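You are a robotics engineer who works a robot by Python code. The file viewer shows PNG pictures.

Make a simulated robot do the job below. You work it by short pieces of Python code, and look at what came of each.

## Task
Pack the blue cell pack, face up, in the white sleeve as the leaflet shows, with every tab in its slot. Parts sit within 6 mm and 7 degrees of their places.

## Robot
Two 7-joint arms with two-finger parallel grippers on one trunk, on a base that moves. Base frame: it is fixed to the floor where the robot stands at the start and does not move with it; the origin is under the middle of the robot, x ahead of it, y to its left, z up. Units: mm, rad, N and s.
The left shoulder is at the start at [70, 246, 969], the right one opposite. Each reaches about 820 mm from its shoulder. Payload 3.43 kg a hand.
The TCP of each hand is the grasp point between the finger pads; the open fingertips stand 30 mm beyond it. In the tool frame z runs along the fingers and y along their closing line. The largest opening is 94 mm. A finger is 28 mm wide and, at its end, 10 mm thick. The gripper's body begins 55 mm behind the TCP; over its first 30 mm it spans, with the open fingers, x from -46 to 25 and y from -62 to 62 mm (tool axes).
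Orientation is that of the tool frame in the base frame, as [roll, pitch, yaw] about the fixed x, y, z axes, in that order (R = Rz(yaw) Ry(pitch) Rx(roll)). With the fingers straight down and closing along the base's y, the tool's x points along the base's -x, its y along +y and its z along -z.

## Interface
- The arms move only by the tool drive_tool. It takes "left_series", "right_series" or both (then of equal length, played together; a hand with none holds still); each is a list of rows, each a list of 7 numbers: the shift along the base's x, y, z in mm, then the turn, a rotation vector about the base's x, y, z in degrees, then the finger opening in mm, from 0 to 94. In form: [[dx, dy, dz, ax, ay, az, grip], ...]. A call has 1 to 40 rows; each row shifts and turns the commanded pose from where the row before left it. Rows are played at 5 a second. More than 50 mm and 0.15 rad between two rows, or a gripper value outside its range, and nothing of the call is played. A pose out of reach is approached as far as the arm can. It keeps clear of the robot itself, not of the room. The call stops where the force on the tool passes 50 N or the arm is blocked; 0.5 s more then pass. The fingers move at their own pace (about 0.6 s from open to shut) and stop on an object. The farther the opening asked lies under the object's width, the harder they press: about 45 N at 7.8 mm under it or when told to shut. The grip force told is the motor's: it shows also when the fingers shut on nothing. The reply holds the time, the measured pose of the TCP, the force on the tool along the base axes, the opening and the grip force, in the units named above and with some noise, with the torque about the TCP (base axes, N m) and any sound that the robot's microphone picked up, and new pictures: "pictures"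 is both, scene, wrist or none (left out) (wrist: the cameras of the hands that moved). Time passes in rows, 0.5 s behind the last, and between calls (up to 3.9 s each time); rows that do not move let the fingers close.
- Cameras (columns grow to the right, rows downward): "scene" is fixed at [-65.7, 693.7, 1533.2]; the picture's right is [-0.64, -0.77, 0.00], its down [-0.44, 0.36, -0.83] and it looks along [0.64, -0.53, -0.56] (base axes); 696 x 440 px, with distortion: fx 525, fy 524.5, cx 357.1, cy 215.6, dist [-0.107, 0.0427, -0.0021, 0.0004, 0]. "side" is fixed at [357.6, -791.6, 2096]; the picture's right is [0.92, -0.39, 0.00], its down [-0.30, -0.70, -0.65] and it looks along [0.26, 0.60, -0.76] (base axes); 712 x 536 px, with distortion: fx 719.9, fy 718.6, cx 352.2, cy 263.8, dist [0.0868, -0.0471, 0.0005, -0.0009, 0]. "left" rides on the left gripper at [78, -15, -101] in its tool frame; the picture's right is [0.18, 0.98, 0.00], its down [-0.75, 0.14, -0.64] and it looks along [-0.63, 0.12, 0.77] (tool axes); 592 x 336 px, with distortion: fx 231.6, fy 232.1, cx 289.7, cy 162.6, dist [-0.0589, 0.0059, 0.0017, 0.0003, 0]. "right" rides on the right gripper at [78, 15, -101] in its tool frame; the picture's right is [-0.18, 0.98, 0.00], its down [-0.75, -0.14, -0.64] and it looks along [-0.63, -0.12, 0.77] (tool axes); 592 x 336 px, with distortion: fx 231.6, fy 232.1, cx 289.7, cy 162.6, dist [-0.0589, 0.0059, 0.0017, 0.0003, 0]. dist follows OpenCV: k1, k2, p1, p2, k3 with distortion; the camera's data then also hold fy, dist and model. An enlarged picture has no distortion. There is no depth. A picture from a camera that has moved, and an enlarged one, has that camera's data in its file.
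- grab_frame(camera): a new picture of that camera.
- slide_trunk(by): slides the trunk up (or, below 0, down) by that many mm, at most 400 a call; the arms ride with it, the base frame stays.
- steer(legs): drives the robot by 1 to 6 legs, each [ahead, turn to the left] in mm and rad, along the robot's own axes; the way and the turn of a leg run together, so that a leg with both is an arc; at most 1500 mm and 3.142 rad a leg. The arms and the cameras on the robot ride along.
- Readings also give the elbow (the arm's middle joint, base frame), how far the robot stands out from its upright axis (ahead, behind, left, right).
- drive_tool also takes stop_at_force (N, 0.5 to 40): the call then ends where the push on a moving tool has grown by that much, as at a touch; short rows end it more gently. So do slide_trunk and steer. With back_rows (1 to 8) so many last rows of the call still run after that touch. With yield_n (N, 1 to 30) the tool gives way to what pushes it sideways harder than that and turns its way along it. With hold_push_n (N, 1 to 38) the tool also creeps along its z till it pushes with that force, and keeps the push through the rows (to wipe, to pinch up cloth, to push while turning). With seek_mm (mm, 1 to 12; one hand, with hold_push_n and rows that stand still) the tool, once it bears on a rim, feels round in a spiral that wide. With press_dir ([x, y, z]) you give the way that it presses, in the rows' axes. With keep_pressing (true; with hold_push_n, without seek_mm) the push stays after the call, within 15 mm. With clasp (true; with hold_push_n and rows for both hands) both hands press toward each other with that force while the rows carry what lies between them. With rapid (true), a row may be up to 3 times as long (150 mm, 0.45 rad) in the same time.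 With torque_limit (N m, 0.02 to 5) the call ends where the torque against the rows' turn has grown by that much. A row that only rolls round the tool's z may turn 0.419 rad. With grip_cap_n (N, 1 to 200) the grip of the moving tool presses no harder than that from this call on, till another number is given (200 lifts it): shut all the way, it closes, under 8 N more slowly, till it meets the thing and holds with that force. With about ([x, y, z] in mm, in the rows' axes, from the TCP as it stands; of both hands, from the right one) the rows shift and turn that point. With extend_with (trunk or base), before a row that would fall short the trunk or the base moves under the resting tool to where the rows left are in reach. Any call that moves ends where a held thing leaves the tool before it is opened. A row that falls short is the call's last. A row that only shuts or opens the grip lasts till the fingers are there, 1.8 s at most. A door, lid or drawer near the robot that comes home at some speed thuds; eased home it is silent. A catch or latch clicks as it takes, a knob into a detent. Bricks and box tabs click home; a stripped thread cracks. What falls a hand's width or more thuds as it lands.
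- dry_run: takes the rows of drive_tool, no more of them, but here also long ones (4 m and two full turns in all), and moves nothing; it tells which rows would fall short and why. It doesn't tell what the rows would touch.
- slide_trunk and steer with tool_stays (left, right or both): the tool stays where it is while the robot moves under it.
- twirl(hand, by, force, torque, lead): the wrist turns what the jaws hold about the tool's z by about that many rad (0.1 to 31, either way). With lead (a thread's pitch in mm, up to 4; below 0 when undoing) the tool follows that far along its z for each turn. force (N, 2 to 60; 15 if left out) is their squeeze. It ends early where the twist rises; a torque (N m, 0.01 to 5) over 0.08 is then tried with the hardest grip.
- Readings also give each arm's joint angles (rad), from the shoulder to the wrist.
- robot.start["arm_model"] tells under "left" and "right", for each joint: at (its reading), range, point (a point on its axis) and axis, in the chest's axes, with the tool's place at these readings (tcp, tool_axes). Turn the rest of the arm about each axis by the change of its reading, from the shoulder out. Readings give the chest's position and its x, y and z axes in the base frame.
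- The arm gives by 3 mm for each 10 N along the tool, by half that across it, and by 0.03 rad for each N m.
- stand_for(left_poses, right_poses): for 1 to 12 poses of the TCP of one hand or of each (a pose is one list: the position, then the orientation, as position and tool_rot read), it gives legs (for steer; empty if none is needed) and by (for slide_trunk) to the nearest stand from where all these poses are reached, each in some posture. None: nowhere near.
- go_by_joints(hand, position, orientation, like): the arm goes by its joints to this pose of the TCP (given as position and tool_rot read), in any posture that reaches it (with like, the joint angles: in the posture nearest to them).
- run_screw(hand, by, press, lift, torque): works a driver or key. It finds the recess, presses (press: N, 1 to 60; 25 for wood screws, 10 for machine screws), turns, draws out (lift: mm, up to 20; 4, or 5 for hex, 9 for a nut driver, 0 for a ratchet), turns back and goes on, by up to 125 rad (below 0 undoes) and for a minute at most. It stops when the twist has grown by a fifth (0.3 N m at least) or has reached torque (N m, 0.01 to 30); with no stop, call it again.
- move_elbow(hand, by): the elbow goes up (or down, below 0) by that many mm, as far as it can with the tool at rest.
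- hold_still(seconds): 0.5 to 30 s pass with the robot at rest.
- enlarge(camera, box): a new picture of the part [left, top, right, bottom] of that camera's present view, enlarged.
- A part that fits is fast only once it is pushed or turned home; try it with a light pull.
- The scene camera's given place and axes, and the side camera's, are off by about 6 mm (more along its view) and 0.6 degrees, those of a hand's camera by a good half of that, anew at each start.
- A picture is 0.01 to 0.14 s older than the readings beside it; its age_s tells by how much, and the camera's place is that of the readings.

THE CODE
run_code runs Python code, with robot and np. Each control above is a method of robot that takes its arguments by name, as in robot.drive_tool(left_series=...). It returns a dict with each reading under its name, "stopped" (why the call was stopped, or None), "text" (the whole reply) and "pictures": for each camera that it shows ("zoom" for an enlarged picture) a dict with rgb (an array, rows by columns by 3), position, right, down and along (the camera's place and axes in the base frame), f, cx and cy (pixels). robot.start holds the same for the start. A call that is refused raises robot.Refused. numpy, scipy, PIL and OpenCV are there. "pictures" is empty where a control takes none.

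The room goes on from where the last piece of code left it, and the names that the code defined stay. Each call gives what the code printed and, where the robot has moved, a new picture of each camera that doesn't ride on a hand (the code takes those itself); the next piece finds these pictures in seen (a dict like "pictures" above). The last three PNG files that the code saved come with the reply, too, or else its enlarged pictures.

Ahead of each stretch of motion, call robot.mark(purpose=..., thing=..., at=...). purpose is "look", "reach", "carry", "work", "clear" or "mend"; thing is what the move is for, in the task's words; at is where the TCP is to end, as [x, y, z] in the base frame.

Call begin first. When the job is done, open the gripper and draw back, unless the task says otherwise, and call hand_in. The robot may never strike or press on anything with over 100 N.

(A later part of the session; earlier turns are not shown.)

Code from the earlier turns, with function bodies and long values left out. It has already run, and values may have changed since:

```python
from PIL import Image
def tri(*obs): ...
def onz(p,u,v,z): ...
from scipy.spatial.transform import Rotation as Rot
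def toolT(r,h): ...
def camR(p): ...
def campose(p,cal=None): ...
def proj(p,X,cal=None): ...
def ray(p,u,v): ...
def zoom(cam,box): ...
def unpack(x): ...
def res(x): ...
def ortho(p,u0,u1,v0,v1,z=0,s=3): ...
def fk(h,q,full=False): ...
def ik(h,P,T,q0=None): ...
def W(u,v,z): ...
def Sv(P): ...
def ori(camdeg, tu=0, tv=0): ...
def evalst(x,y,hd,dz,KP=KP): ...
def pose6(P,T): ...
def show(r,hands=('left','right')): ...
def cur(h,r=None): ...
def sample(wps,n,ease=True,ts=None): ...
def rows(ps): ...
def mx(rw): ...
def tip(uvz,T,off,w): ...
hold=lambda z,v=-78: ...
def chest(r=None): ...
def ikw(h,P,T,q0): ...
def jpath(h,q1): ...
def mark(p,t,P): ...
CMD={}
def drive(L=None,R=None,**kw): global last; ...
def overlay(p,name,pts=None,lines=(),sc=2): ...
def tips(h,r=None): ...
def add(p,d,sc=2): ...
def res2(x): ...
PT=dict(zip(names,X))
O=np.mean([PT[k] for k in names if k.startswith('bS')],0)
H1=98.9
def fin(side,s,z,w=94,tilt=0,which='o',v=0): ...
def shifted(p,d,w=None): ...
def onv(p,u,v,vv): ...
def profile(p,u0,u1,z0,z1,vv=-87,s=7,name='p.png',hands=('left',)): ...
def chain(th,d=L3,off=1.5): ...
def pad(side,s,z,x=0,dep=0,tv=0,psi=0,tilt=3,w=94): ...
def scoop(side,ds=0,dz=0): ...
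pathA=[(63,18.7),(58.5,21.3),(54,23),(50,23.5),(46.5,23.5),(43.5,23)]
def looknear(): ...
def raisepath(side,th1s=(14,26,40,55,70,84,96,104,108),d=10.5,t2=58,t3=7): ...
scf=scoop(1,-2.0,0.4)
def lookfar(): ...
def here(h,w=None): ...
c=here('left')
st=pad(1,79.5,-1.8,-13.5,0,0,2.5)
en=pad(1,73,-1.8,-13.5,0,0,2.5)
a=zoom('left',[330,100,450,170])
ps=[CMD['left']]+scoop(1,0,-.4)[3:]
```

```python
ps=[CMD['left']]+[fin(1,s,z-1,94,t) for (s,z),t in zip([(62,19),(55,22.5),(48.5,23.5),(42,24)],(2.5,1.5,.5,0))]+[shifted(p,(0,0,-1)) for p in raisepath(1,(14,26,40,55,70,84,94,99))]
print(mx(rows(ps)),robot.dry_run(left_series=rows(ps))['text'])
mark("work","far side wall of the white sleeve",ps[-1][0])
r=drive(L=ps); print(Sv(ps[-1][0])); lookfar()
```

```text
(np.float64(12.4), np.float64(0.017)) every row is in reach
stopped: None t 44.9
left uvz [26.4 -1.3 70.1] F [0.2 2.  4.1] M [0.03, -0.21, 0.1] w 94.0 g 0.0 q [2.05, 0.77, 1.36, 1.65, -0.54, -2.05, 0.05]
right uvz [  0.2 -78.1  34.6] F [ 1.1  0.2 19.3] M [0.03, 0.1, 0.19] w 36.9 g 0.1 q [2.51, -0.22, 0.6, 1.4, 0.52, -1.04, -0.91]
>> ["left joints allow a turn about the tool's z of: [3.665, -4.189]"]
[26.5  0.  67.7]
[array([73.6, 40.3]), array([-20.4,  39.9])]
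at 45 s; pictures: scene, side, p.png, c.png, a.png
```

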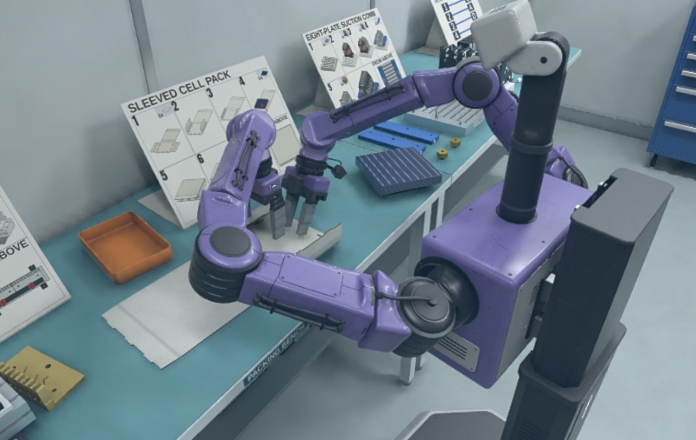

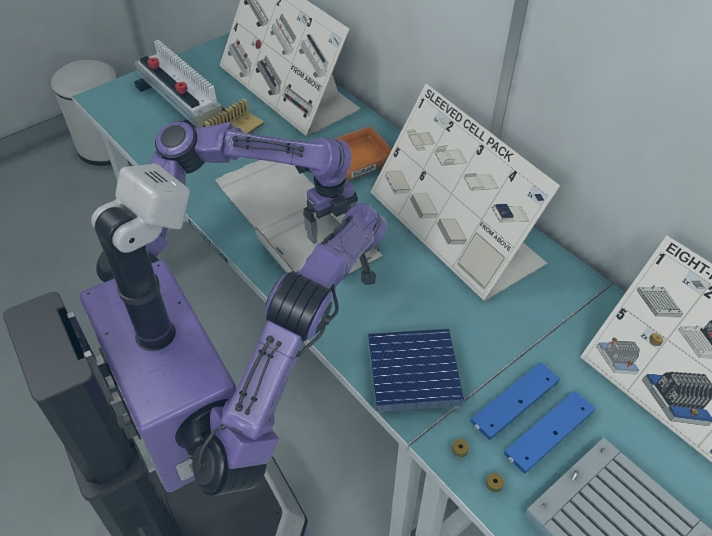

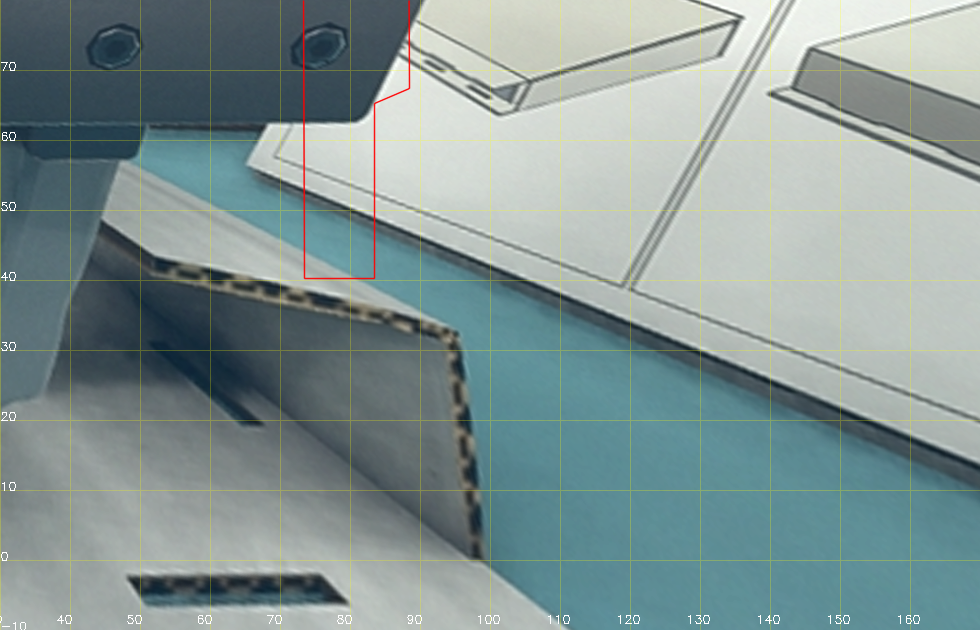

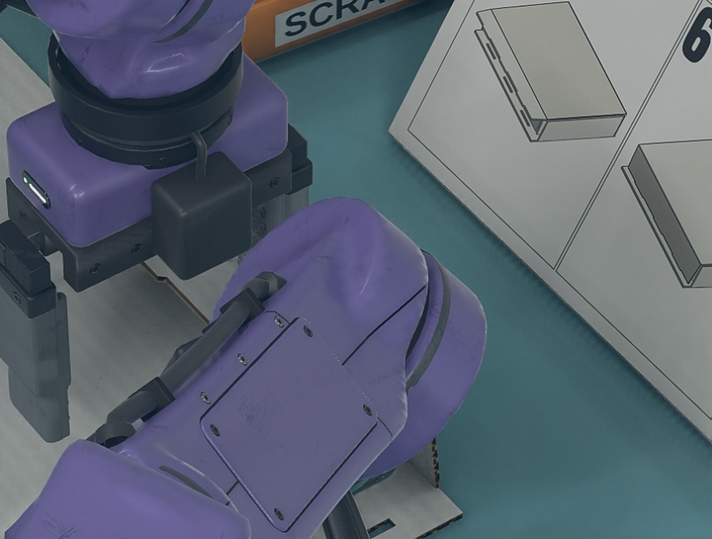

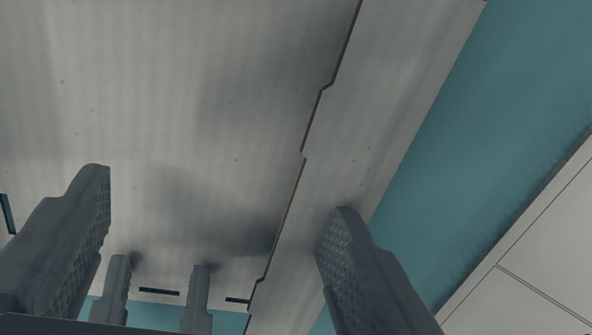

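```python
def lag(ps):
    return [ps[0]]+[(p[0],p[1],q[2]) for p,q in zip(ps[1:],ps[:-1])]+[ps[-1]]
def backc(side,u,z,w,tilt):
    T=ori(90,side*tilt); return tip((side*u,0,z),T,(0,side*(w/2+10),30),w)
c=CMD['left']
ws=[88,78,66,54,42,32,25,19,15]; zs=[36,33.5,31.5,30,29.5,29.5,29.5,29.5,29.5]; tl=[1,3.5,6.5,9.5,12,13,13,13,13]
ps=lag([c]+[backc(1,84,z,w,t) for w,z,t in zip(ws,zs,tl)])
print(mx(rows(ps)),robot.dry_run(left_series=rows(ps))['text'])
mark("work","far side wall of the white sleeve",ps[-1][0])
r=drive(L=ps); print(Sv(ps[-1][0])); lookfar()
```

```text
(np.float64(7.8), np.float64(0.052)) every row is in reach
stopped: None t 47.5
left uvz [70.6 -0.  64. ] F [-1.1  1.2  6. ] M [0.07, -0.06, 0.0] w 15.4 g 0.1 q [2.0, 0.53, 1.26, 1.19, -0.23, -2.28, -0.05]
right uvz [  0.1 -78.2  34.6] F [ 1.2 -0.  18.9] M [0.03, 0.1, 0.12] w 36.9 g 0.0 q [2.51, -0.22, 0.6, 1.4, 0.52, -1.04, -0.91]
>> ["left joints allow a turn about the tool's z of: [3.491, -4.014]"]
[73.7 -0.  62.7]
[array([71.4, 33. ]), array([56.4, 36.5])]
at 48 s; pictures: scene, side, p.png, c.png, a.png
```

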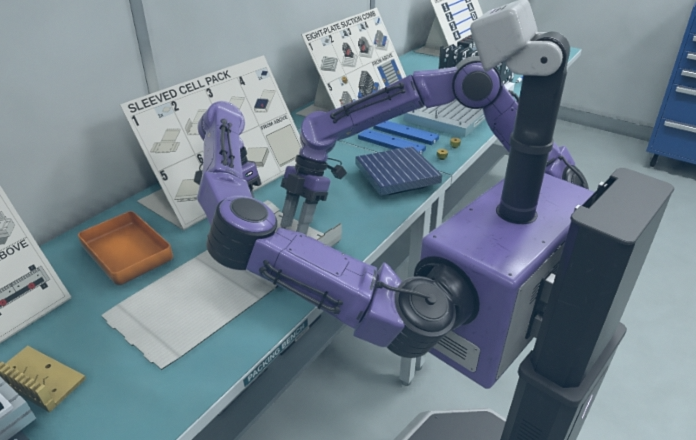

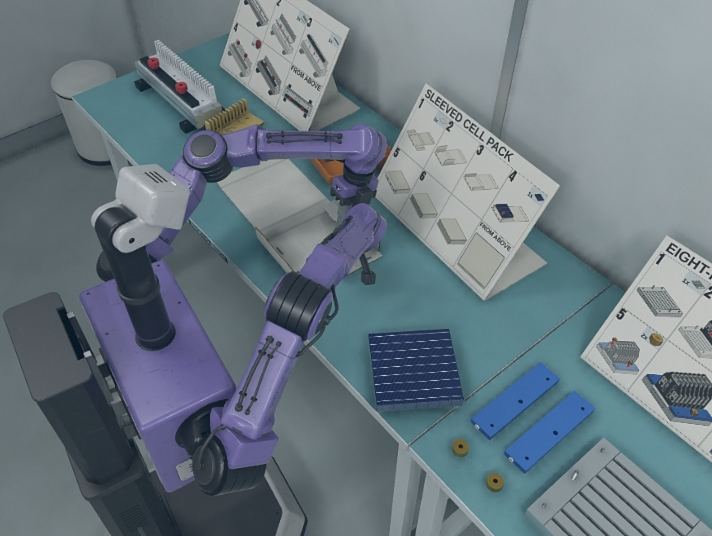

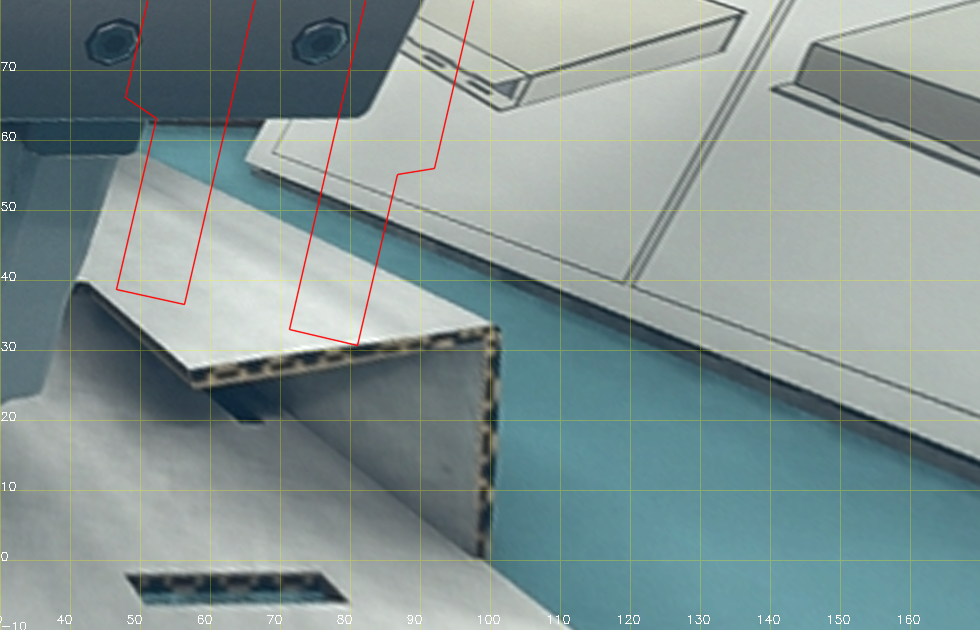

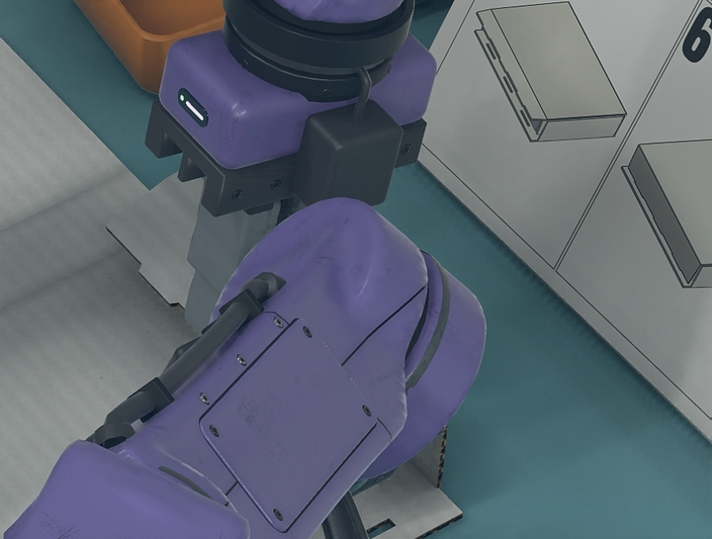

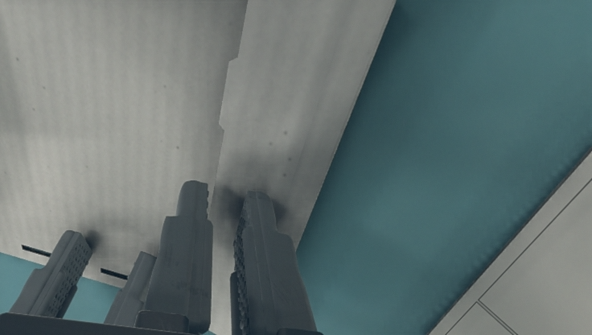

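```python
def inner(side,u,z,w,tilt=0,psi=0):
    T=ori(90+psi,side*tilt); return tip((side*u,0,z),T,(0,-side*w/2,30),w)
c=CMD['left']
A=[backc(1,84,29.5,w,t) for w,t in((11,11),(7,7),(7,2),(7,-4),(7,-9))]
P,T,w=A[-1]; print(Sv(P+T@[0,-3.5,30]))
B=[inner(1,67.5,26,w,t) for w,t in((7,-12),(12,-13),(18,-13),(24,-13),(30,-13),(36,-13))]
ps=lag([c]+A+B)
print(mx(rows(ps)),robot.dry_run(left_series=rows(ps))['text'])
mark("work","far side wall of the white sleeve",ps[-1][0])
r=drive(L=ps); print(Sv(ps[-1][0])); lookfar()
```

```text
[67.2  0.  26.8]
(np.float64(3.4), np.float64(0.105)) every row is in reach
stopped: None t 50.1
left uvz [77.7  0.2 62.4] F [ 1.2 -0.7  4.5] M [-0.0, -0.12, 0.03] w 35.9 g 1.0 q [1.99, 0.76, 1.39, 1.63, -0.86, -1.85, -0.07]
right uvz [  0.1 -78.2  34.6] F [ 0.9  2.1 20.4] M [0.03, 0.12, 0.1] w 36.9 g 0.0 q [2.51, -0.22, 0.6, 1.4, 0.53, -1.03, -0.91]
>> ["left joints allow a turn about the tool's z of: [3.491, -4.363]"]
[78.3 -0.  59.3]
[array([102. ,  37.3]), array([67.1, 29.1])]
at 50 s; pictures: scene, side, p.png, c.png, a.png
```

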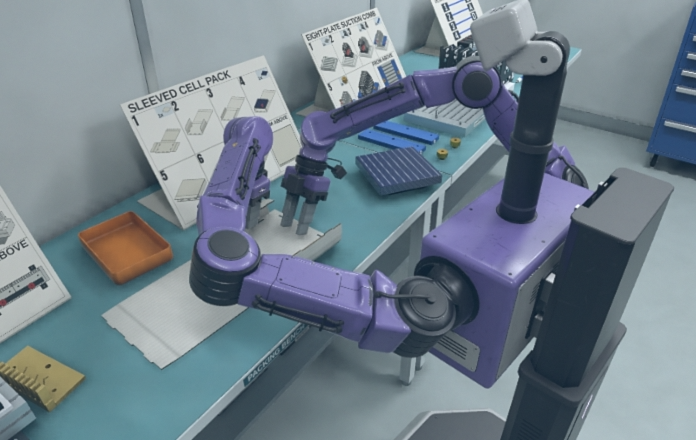

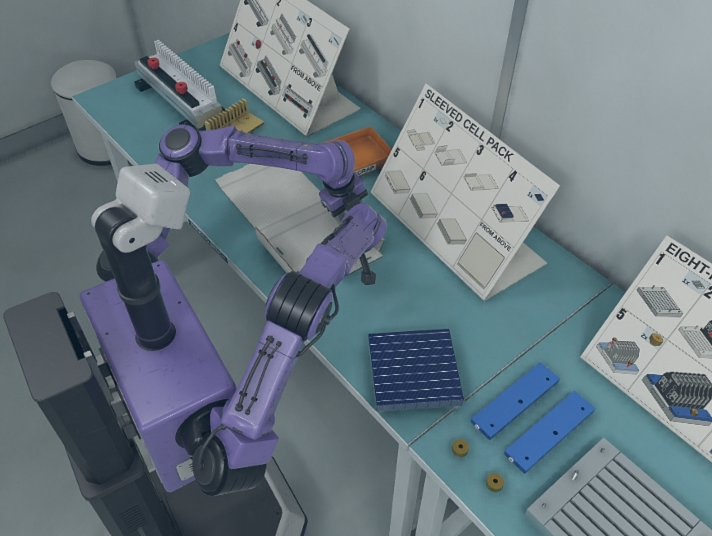

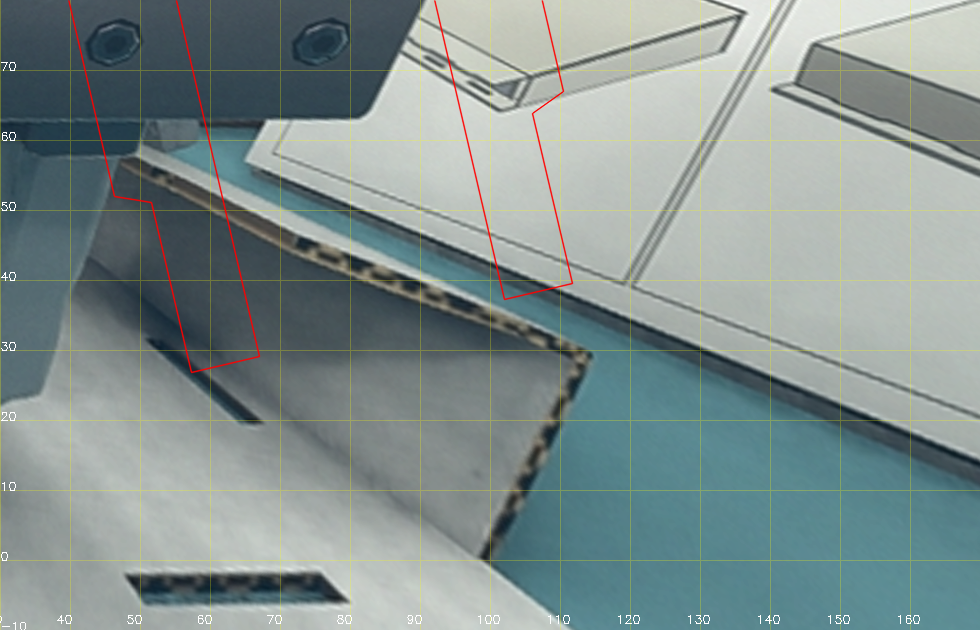

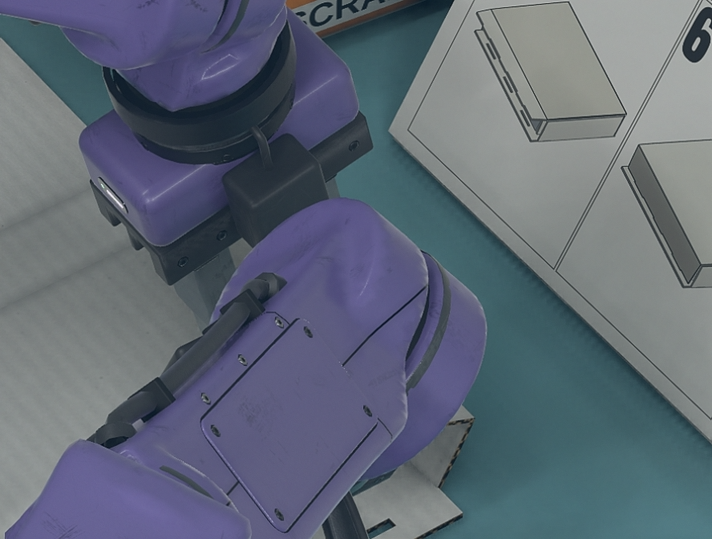

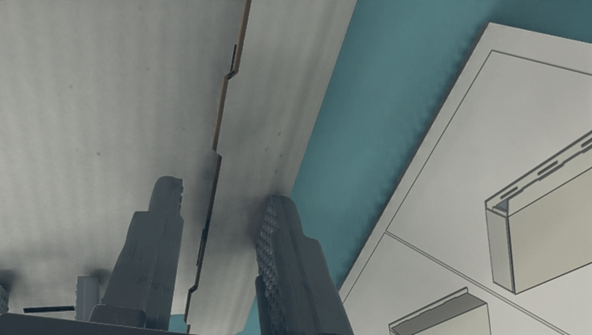

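```python
def pinch(side,th,d=12,w=0,ds=0,dz=0):
    s,z=chain(th,d,0); T=ori(90,side*(90-sum(th))); return tip((side*(H1+s+ds),0,z+dz),T,(0,0,30),w)
c=here('left'); tg=pinch(1,(48,51,4),12,9)
ps=sample([c,tg],6); ps.append((tg[0],tg[1],0))
mark("reach","far side flap of the white sleeve",tg[0])
r=drive(L=ps); print(Sv(tg[0])); lookfar()
```

```text
stopped: None t 52.2
left uvz [111.5  -0.4  71.5] F [-0.7 -1.2 -0.9] M [-0.07, 0.0, 0.19] w 2.0 g 44.7 q [1.96, 0.67, 1.42, 1.44, -0.84, -1.88, -0.14]
right uvz [  0.1 -78.2  34.6] F [-0.5  1.4 20.5] M [0.06, 0.14, 0.09] w 36.9 g 0.2 q [2.51, -0.22, 0.6, 1.4, 0.53, -1.04, -0.9]
>> ["left joints allow a turn about the tool's z of: [3.316, -4.189]"]
[110.3   0.   75.4]
[array([119. ,  42.5]), array([117.,  42.])]
at 52 s; pictures: scene, side, p.png, c.png, a.png
```

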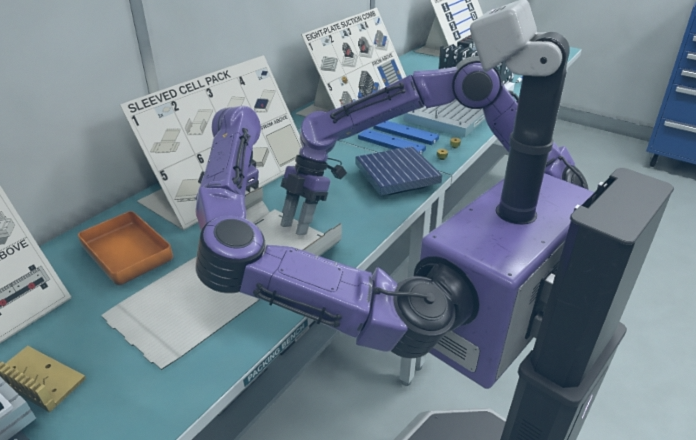

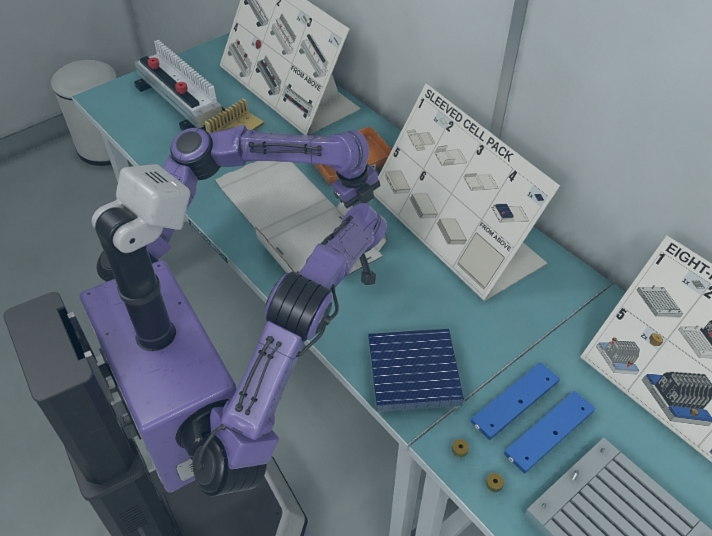

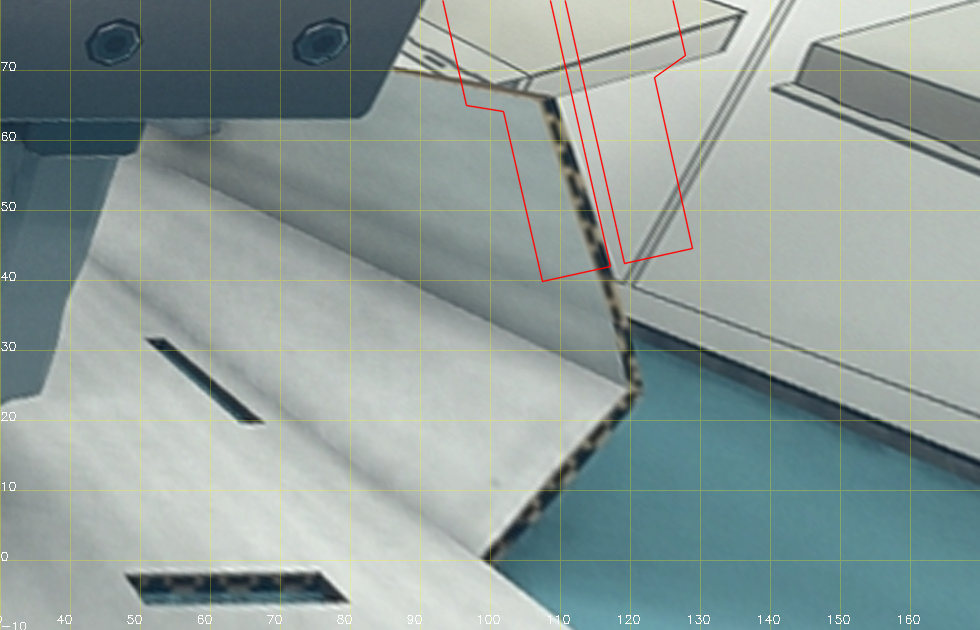

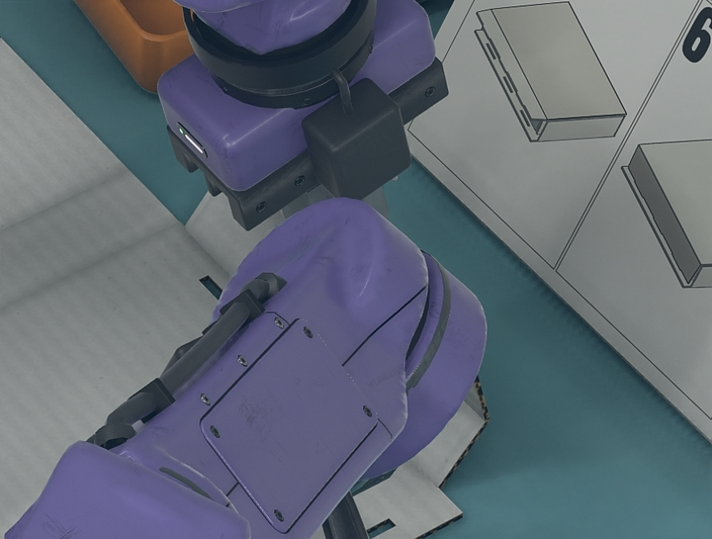

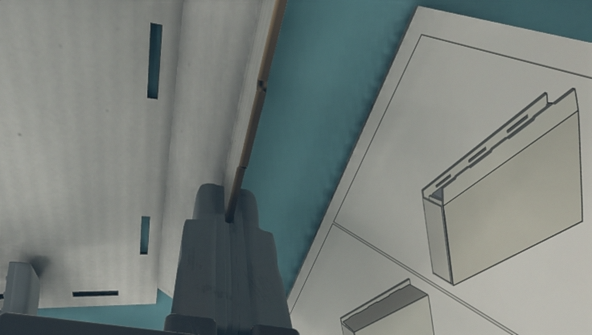

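```python
c=here('left',0); print(Sv(c[0]),Sv(pinch(1,(48,52,3),8)[0]))
TW=[((40,56,5),0),((28,61,9),-.5),((15,62,21),-1.5),((5,58,39),-2.5),((0,51,59),-3),((0,44,76),-3.5),((0,38,90),-3.5),((0,36,97),-3.5)]
ps=[c]+[pinch(1,th,8,0,0,dz) for th,dz in TW]
print(mx(rows(ps)),robot.dry_run(left_series=rows(ps))['text'])
mark("work","far side flap of the white sleeve",ps[-1][0])
def densify(ps,lim=.145):
    out=[ps[0]]
    for a,b in zip(ps[:-1],ps[1:]):
        rv=Rot.from_matrix(b[1]@a[1].T).as_rotvec(); n=int(max(np.linalg.norm(rv)/lim,np.linalg.norm(b[0]-a[0])/48))+1
        out+=[(a[0]+(b[0]-a[0])*k/n,Rot.from_rotvec(rv*k/n).as_matrix()@a[1],a[2]+(b[2]-a[2])*k/n) for k in range(1,n+1)]
    return out
r=drive(L=densify(ps)); print(Sv(ps[-1][0])); lookfar()
```

```text
[111.5  -0.4  71.5] [111.    0.   71.5]
(np.float64(9.8), np.float64(0.175)) every row is in reach
stopped: None t 54.6
left uvz [111.3  -2.1  35.8] F [-6.8 -1.6 12.8] M [0.03, -0.01, 0.32] w 2.0 g 45.1 q [1.88, 0.9, 1.38, 1.92, -1.66, -1.45, 0.05]
right uvz [  0.2 -78.4  34.7] F [ 4.1  1.5 21.5] M [0.1, 0.11, 0.03] w 36.9 g 0.0 q [2.5, -0.22, 0.6, 1.4, 0.52, -1.03, -0.91]
>> ["left joints allow a turn about the tool's z of: [2.967, -2.967]"]
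[115.4   0.   29.4]
[array([132.7,  14.7]), array([131.2,  13.4])]
at 55 s; pictures: scene, side, p.png, c.png, a.png
```

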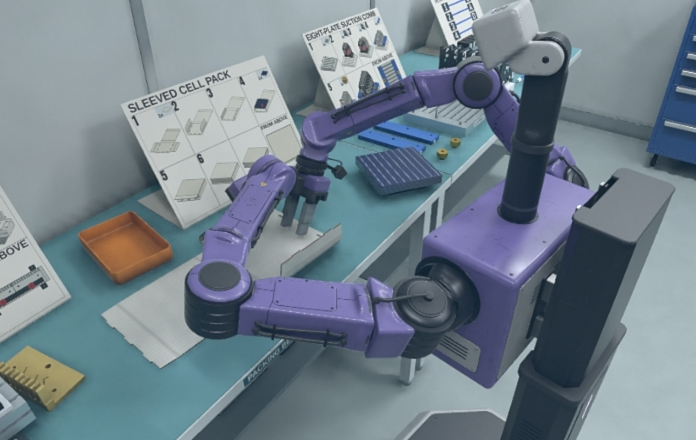

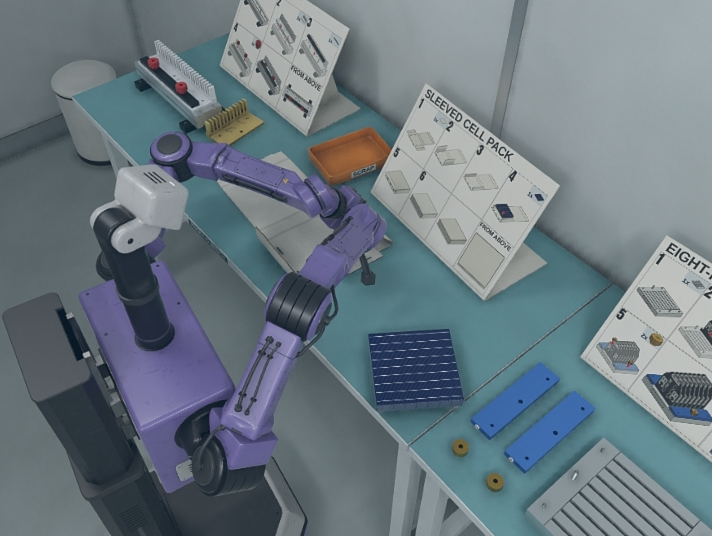

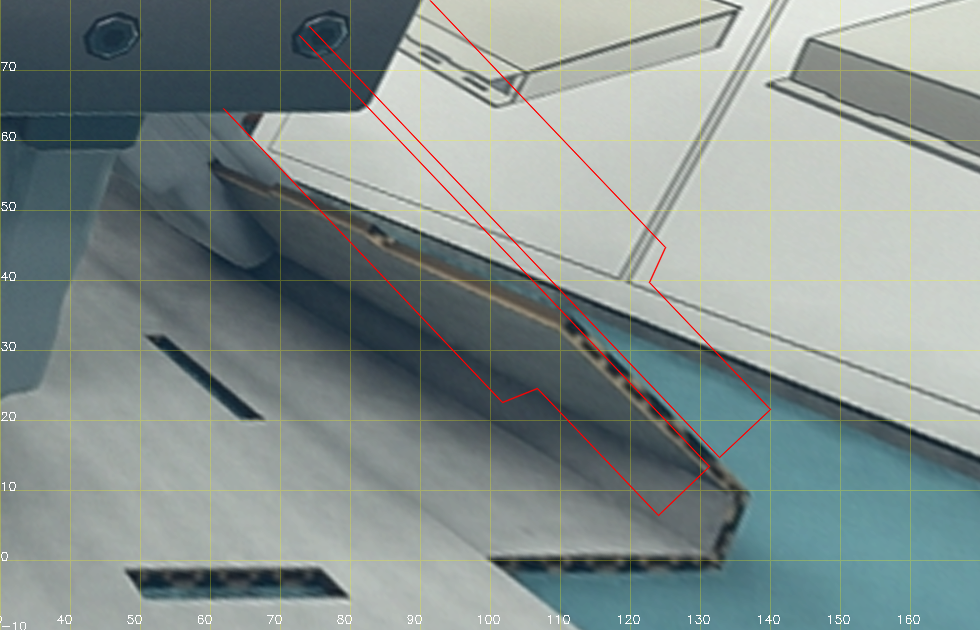

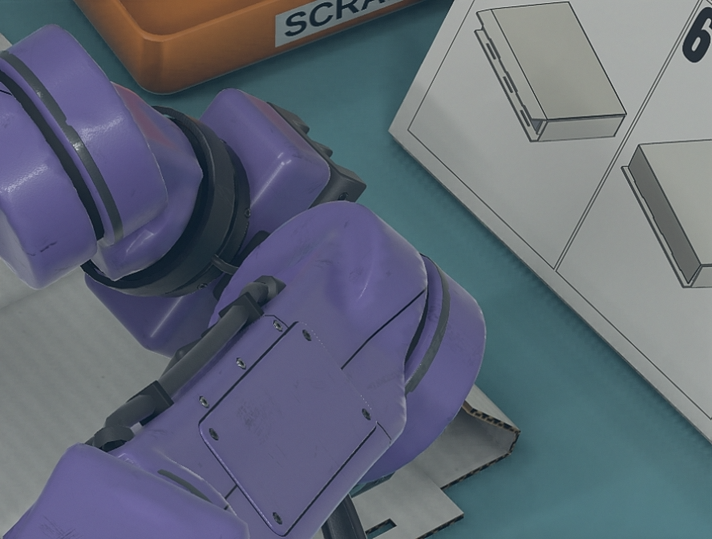

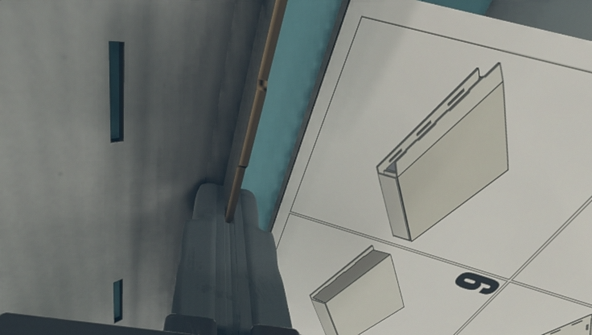

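```python
c=CMD['left']
ps=[c,pinch(1,(0,33,104),8,0,.8,-5),pinch(1,(0,31,110),8,0,1.5,-6.3)]
print(robot.dry_run(left_series=rows(ps))['text'])
mark("work","far side flap of the white sleeve",ps[-1][0])
r=drive(L=ps)
b=zoom('right',[0,80,260,300]); profile(b,30,170,-10,80,vv=-88.5,name='q.png')
ps=densify([CMD['left']]+[inner(1,H1+s,z,w,t) for s,z,w,t in((31,15,8,-50),(22,27,14,-48),(9,39,20,-42),(-2,48,25,-35),(-7,56,28,-27),(-6,63,31,-19),(-1,67,34,-12),(5,68,36,-7),(9,68,36,-5))])
mark("reach","far side flap of the white sleeve",ps[-1][0])
r=drive(L=ps); print(Sv(ps[-1][0]),[Sv(t)[[0,2]] for t in tips('left')[:2]])
b=zoom('right',[0,80,260,300]); profile(b,30,170,-10,80,vv=-88.5)
a=zoom('left',[100,0,500,230]); overlay(a,'a.png',[PT[k] for k in PT if k[0]=='b'])
```

```text
every row is in reach
stopped: None t 55.5
left uvz [110.2  -0.7  31.4] F [-3.5 -1.7 13.6] M [-0.2, -0.23, 0.38] w 2.0 g 44.9 q [1.83, 0.94, 1.37, 2.02, -1.89, -1.4, 0.15]
right uvz [  0.2 -78.3  34.7] F [ 4.3  3.1 18.6] M [0.1, 0.1, 0.01] w 36.9 g 0.0 q [2.5, -0.22, 0.6, 1.4, 0.52, -1.03, -0.91]
>> ["left joints allow a turn about the tool's z of: [3.142, -2.967]"]
stopped: None t 58.3
left uvz [121.1   0.3 101.8] F [ 0.1 -0.3  0.4] M [-0.02, 0.0, -0.03] w 37.1 g 0.1 q [2.0, 0.55, 1.38, 1.19, -0.61, -2.06, -0.19]
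right uvz [  0.3 -78.2  34.6] F [-0.4  1.2 20.3] M [0.04, 0.14, 0.0] w 36.9 g 0.1 q [2.51, -0.22, 0.6, 1.4, 0.53, -1.04, -0.9]
>> ["left joints allow a turn about the tool's z of: [3.316, -4.189]"]
[123.2  -0.   99.5] [array([142.5,  73.6]), array([105.5,  70.1])]
at 58 s; pictures: scene, side, q.png, p.png, a.png
```

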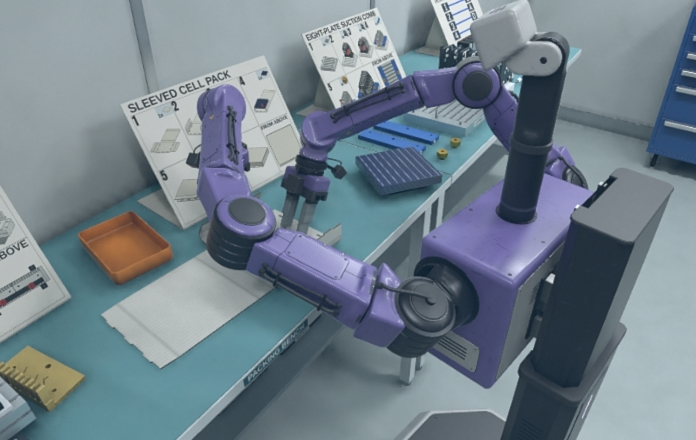

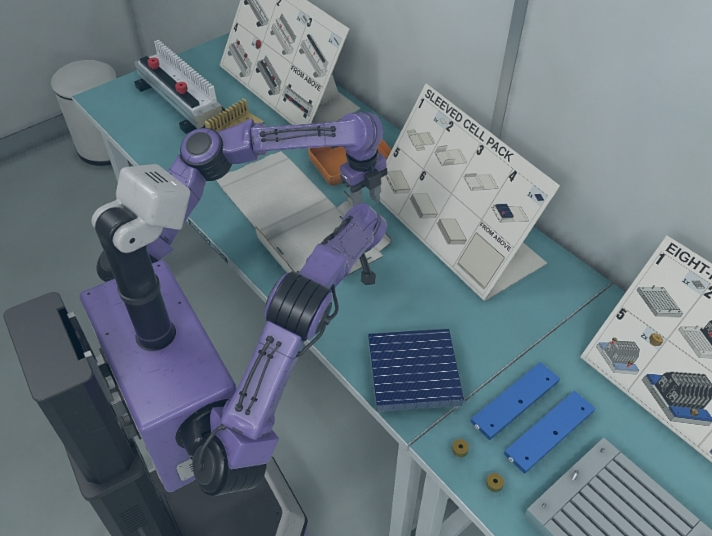

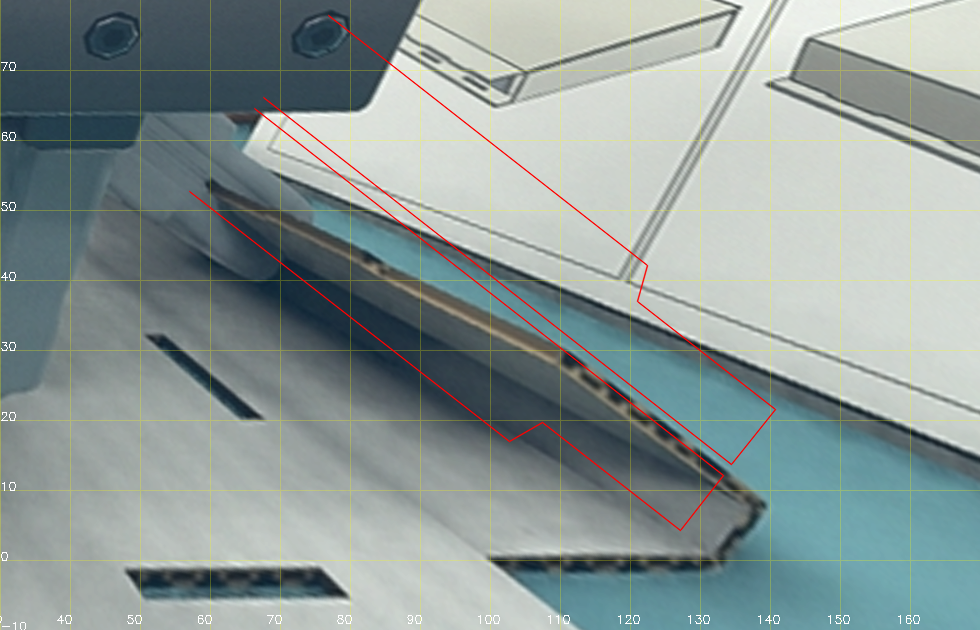

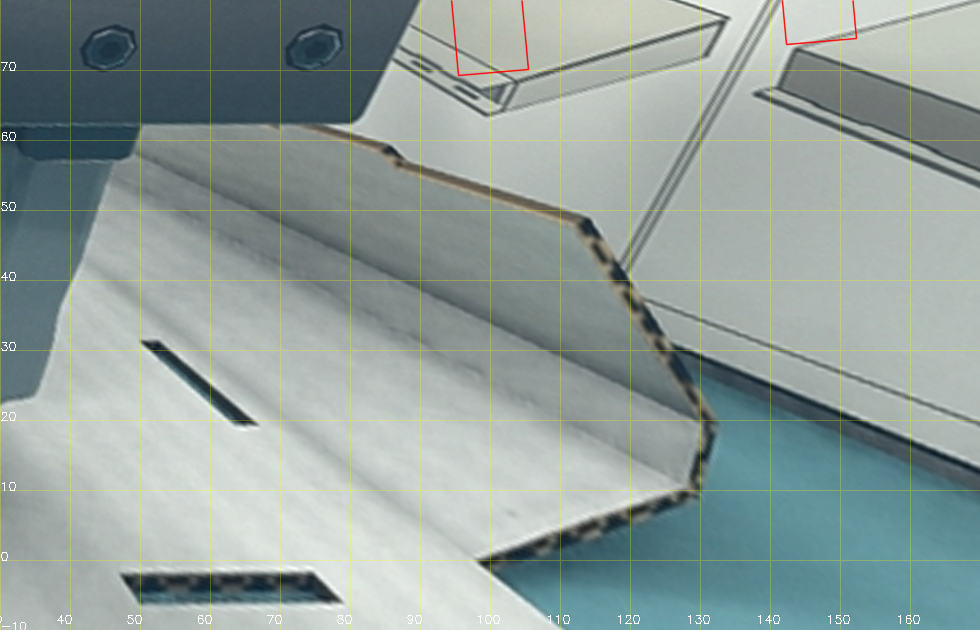

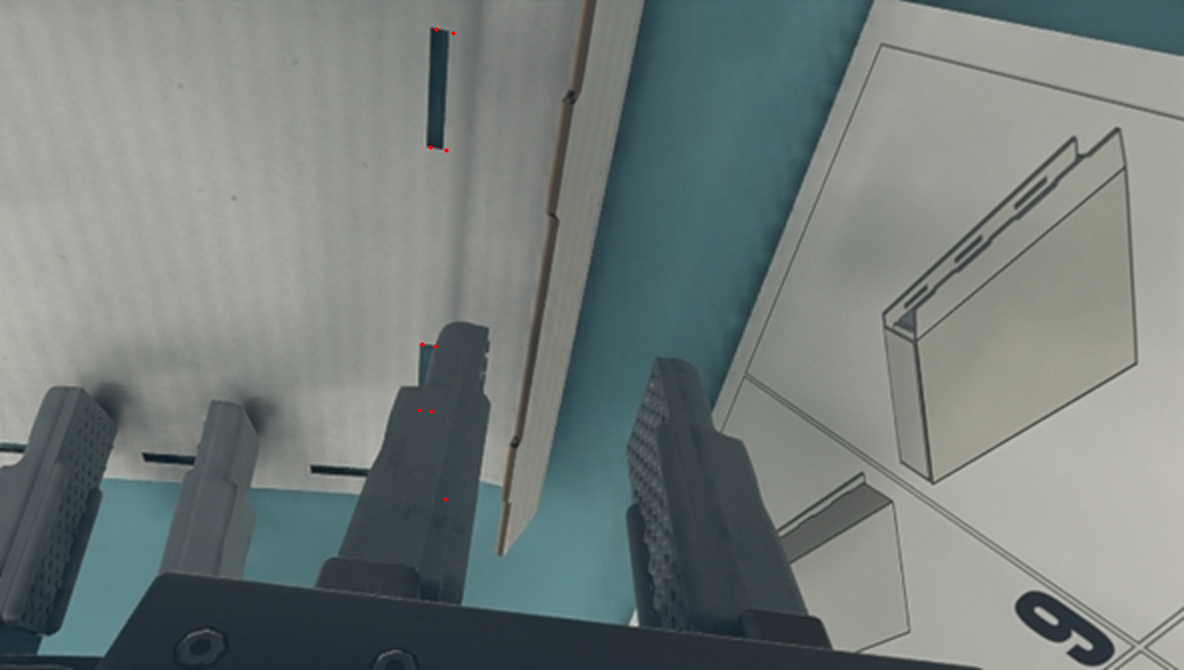

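```python
c=here('left')
UP=[(45,62,42,-3),(45,44,48,-1),(44,25,54,1),(40,12,58,2),(32,10,60,3),(25,14,60,5),(16,21,60,8),(5,25,60,11),(-3.5,25.5,56,12)]
ps=lag([c]+[fin(1,s,z,w,t) for s,z,w,t in UP])
print(mx(rows(ps)),robot.dry_run(left_series=rows(ps))['text'])
mark("work","far side wall of the white sleeve",ps[-1][0])
r=drive(L=ps); print(Sv(ps[-1][0])); lookfar()
```

```text
(np.float64(18.3), np.float64(0.052)) every row is in reach
stopped: None t 61.0
left uvz [76.4  0.5 60.3] F [ 4.4 -1.   1.6] M [-0.04, -0.21, 0.0] w 55.9 g 2.6 q [1.98, 0.53, 1.27, 1.2, -0.28, -2.25, -0.06]
right uvz [  0.3 -78.2  34.6] F [-1.6  0.3 20.7] M [0.05, 0.09, 0.0] w 36.9 g 0.1 q [2.51, -0.22, 0.6, 1.4, 0.53, -1.03, -0.9]
>> ["left joints allow a turn about the tool's z of: [3.491, -4.014]"]
[74.2 -0.  60.7]
[array([97.4, 25.2]), array([42.7, 36.8])]
at 61 s; pictures: scene, side, p.png, c.png, a.png
```

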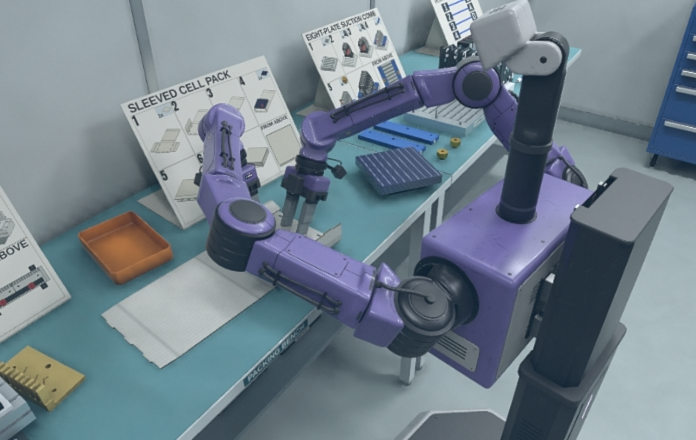

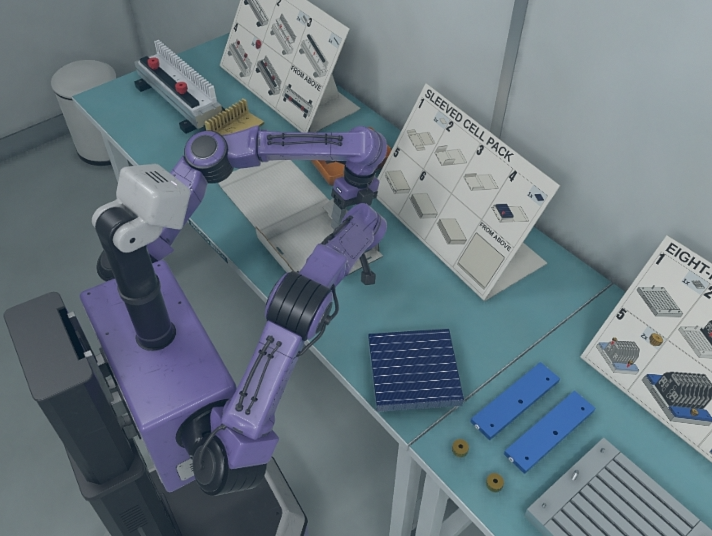

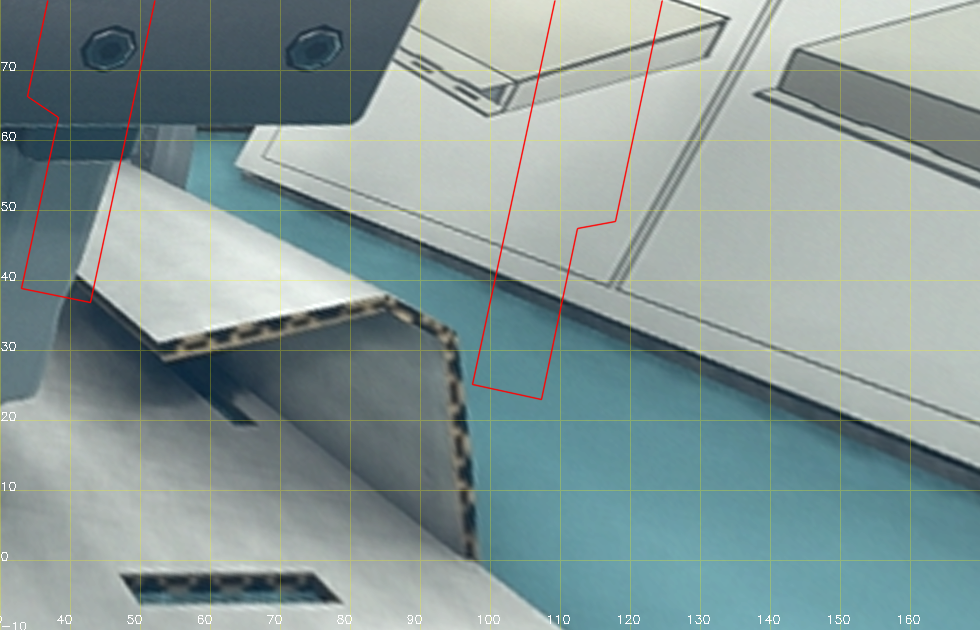

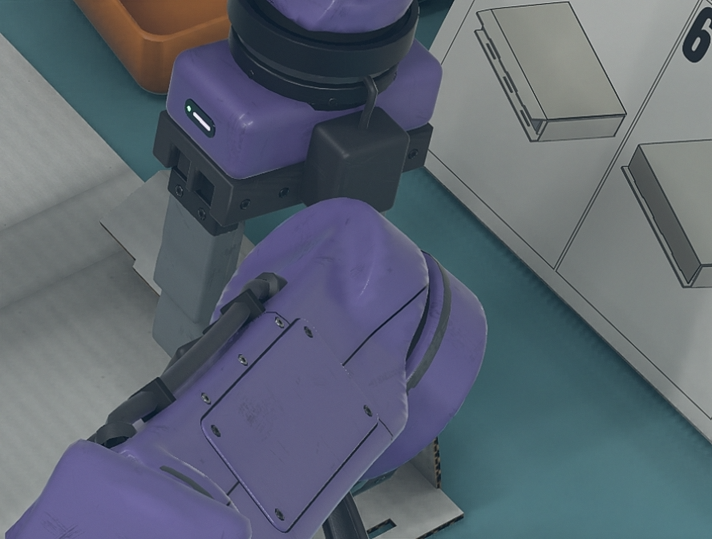

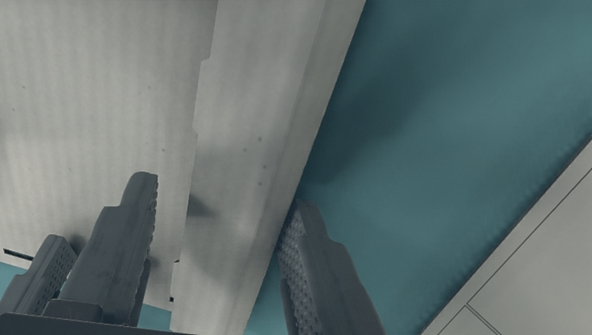

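```python
c=CMD['left']
ROLL=[(-3,25.5,46,12),(-2,25.5,37,12),(-1.5,22,35,10),(-1,17,32,7),(-.7,13.5,29,4),(-.5,11,25,2),(-.5,9.5,21,0),(-.5,8.8,17,0),(-.5,8.2,13,0)]
ps=lag([c]+[fin(1,s,z,w,t) for s,z,w,t in ROLL])
mark("work","far side wall's tabs",ps[-1][0])
r=drive(L=ps); print(Sv(ps[-1][0])); lookfar()
b=zoom('right',[130,100,230,190]); Image.fromarray(b['rgb'][::-1,::-1]).save('c.png')
```

```text
stopped: None t 63.1
left uvz [90.8 -0.1 42.1] F [-1.4  1.2 14.5] M [0.04, 0.59, 0.18] w 19.0 g 32.1 q [1.93, 0.62, 1.36, 1.34, -0.6, -2.03, -0.12]
right uvz [  0.1 -78.3  34.7] F [ 3.7  1.1 18. ] M [0.04, 0.07, -0.01] w 37.0 g 0.0 q [2.5, -0.22, 0.6, 1.4, 0.52, -1.03, -0.91]
>> ["left joints allow a turn about the tool's z of: [3.491, -4.189]"]
[91.9 -0.  38.2]
[array([99.8, 12. ]), array([80.8, 12.3])]
at 63 s; pictures: scene, side, p.png, a.png, c.png
```

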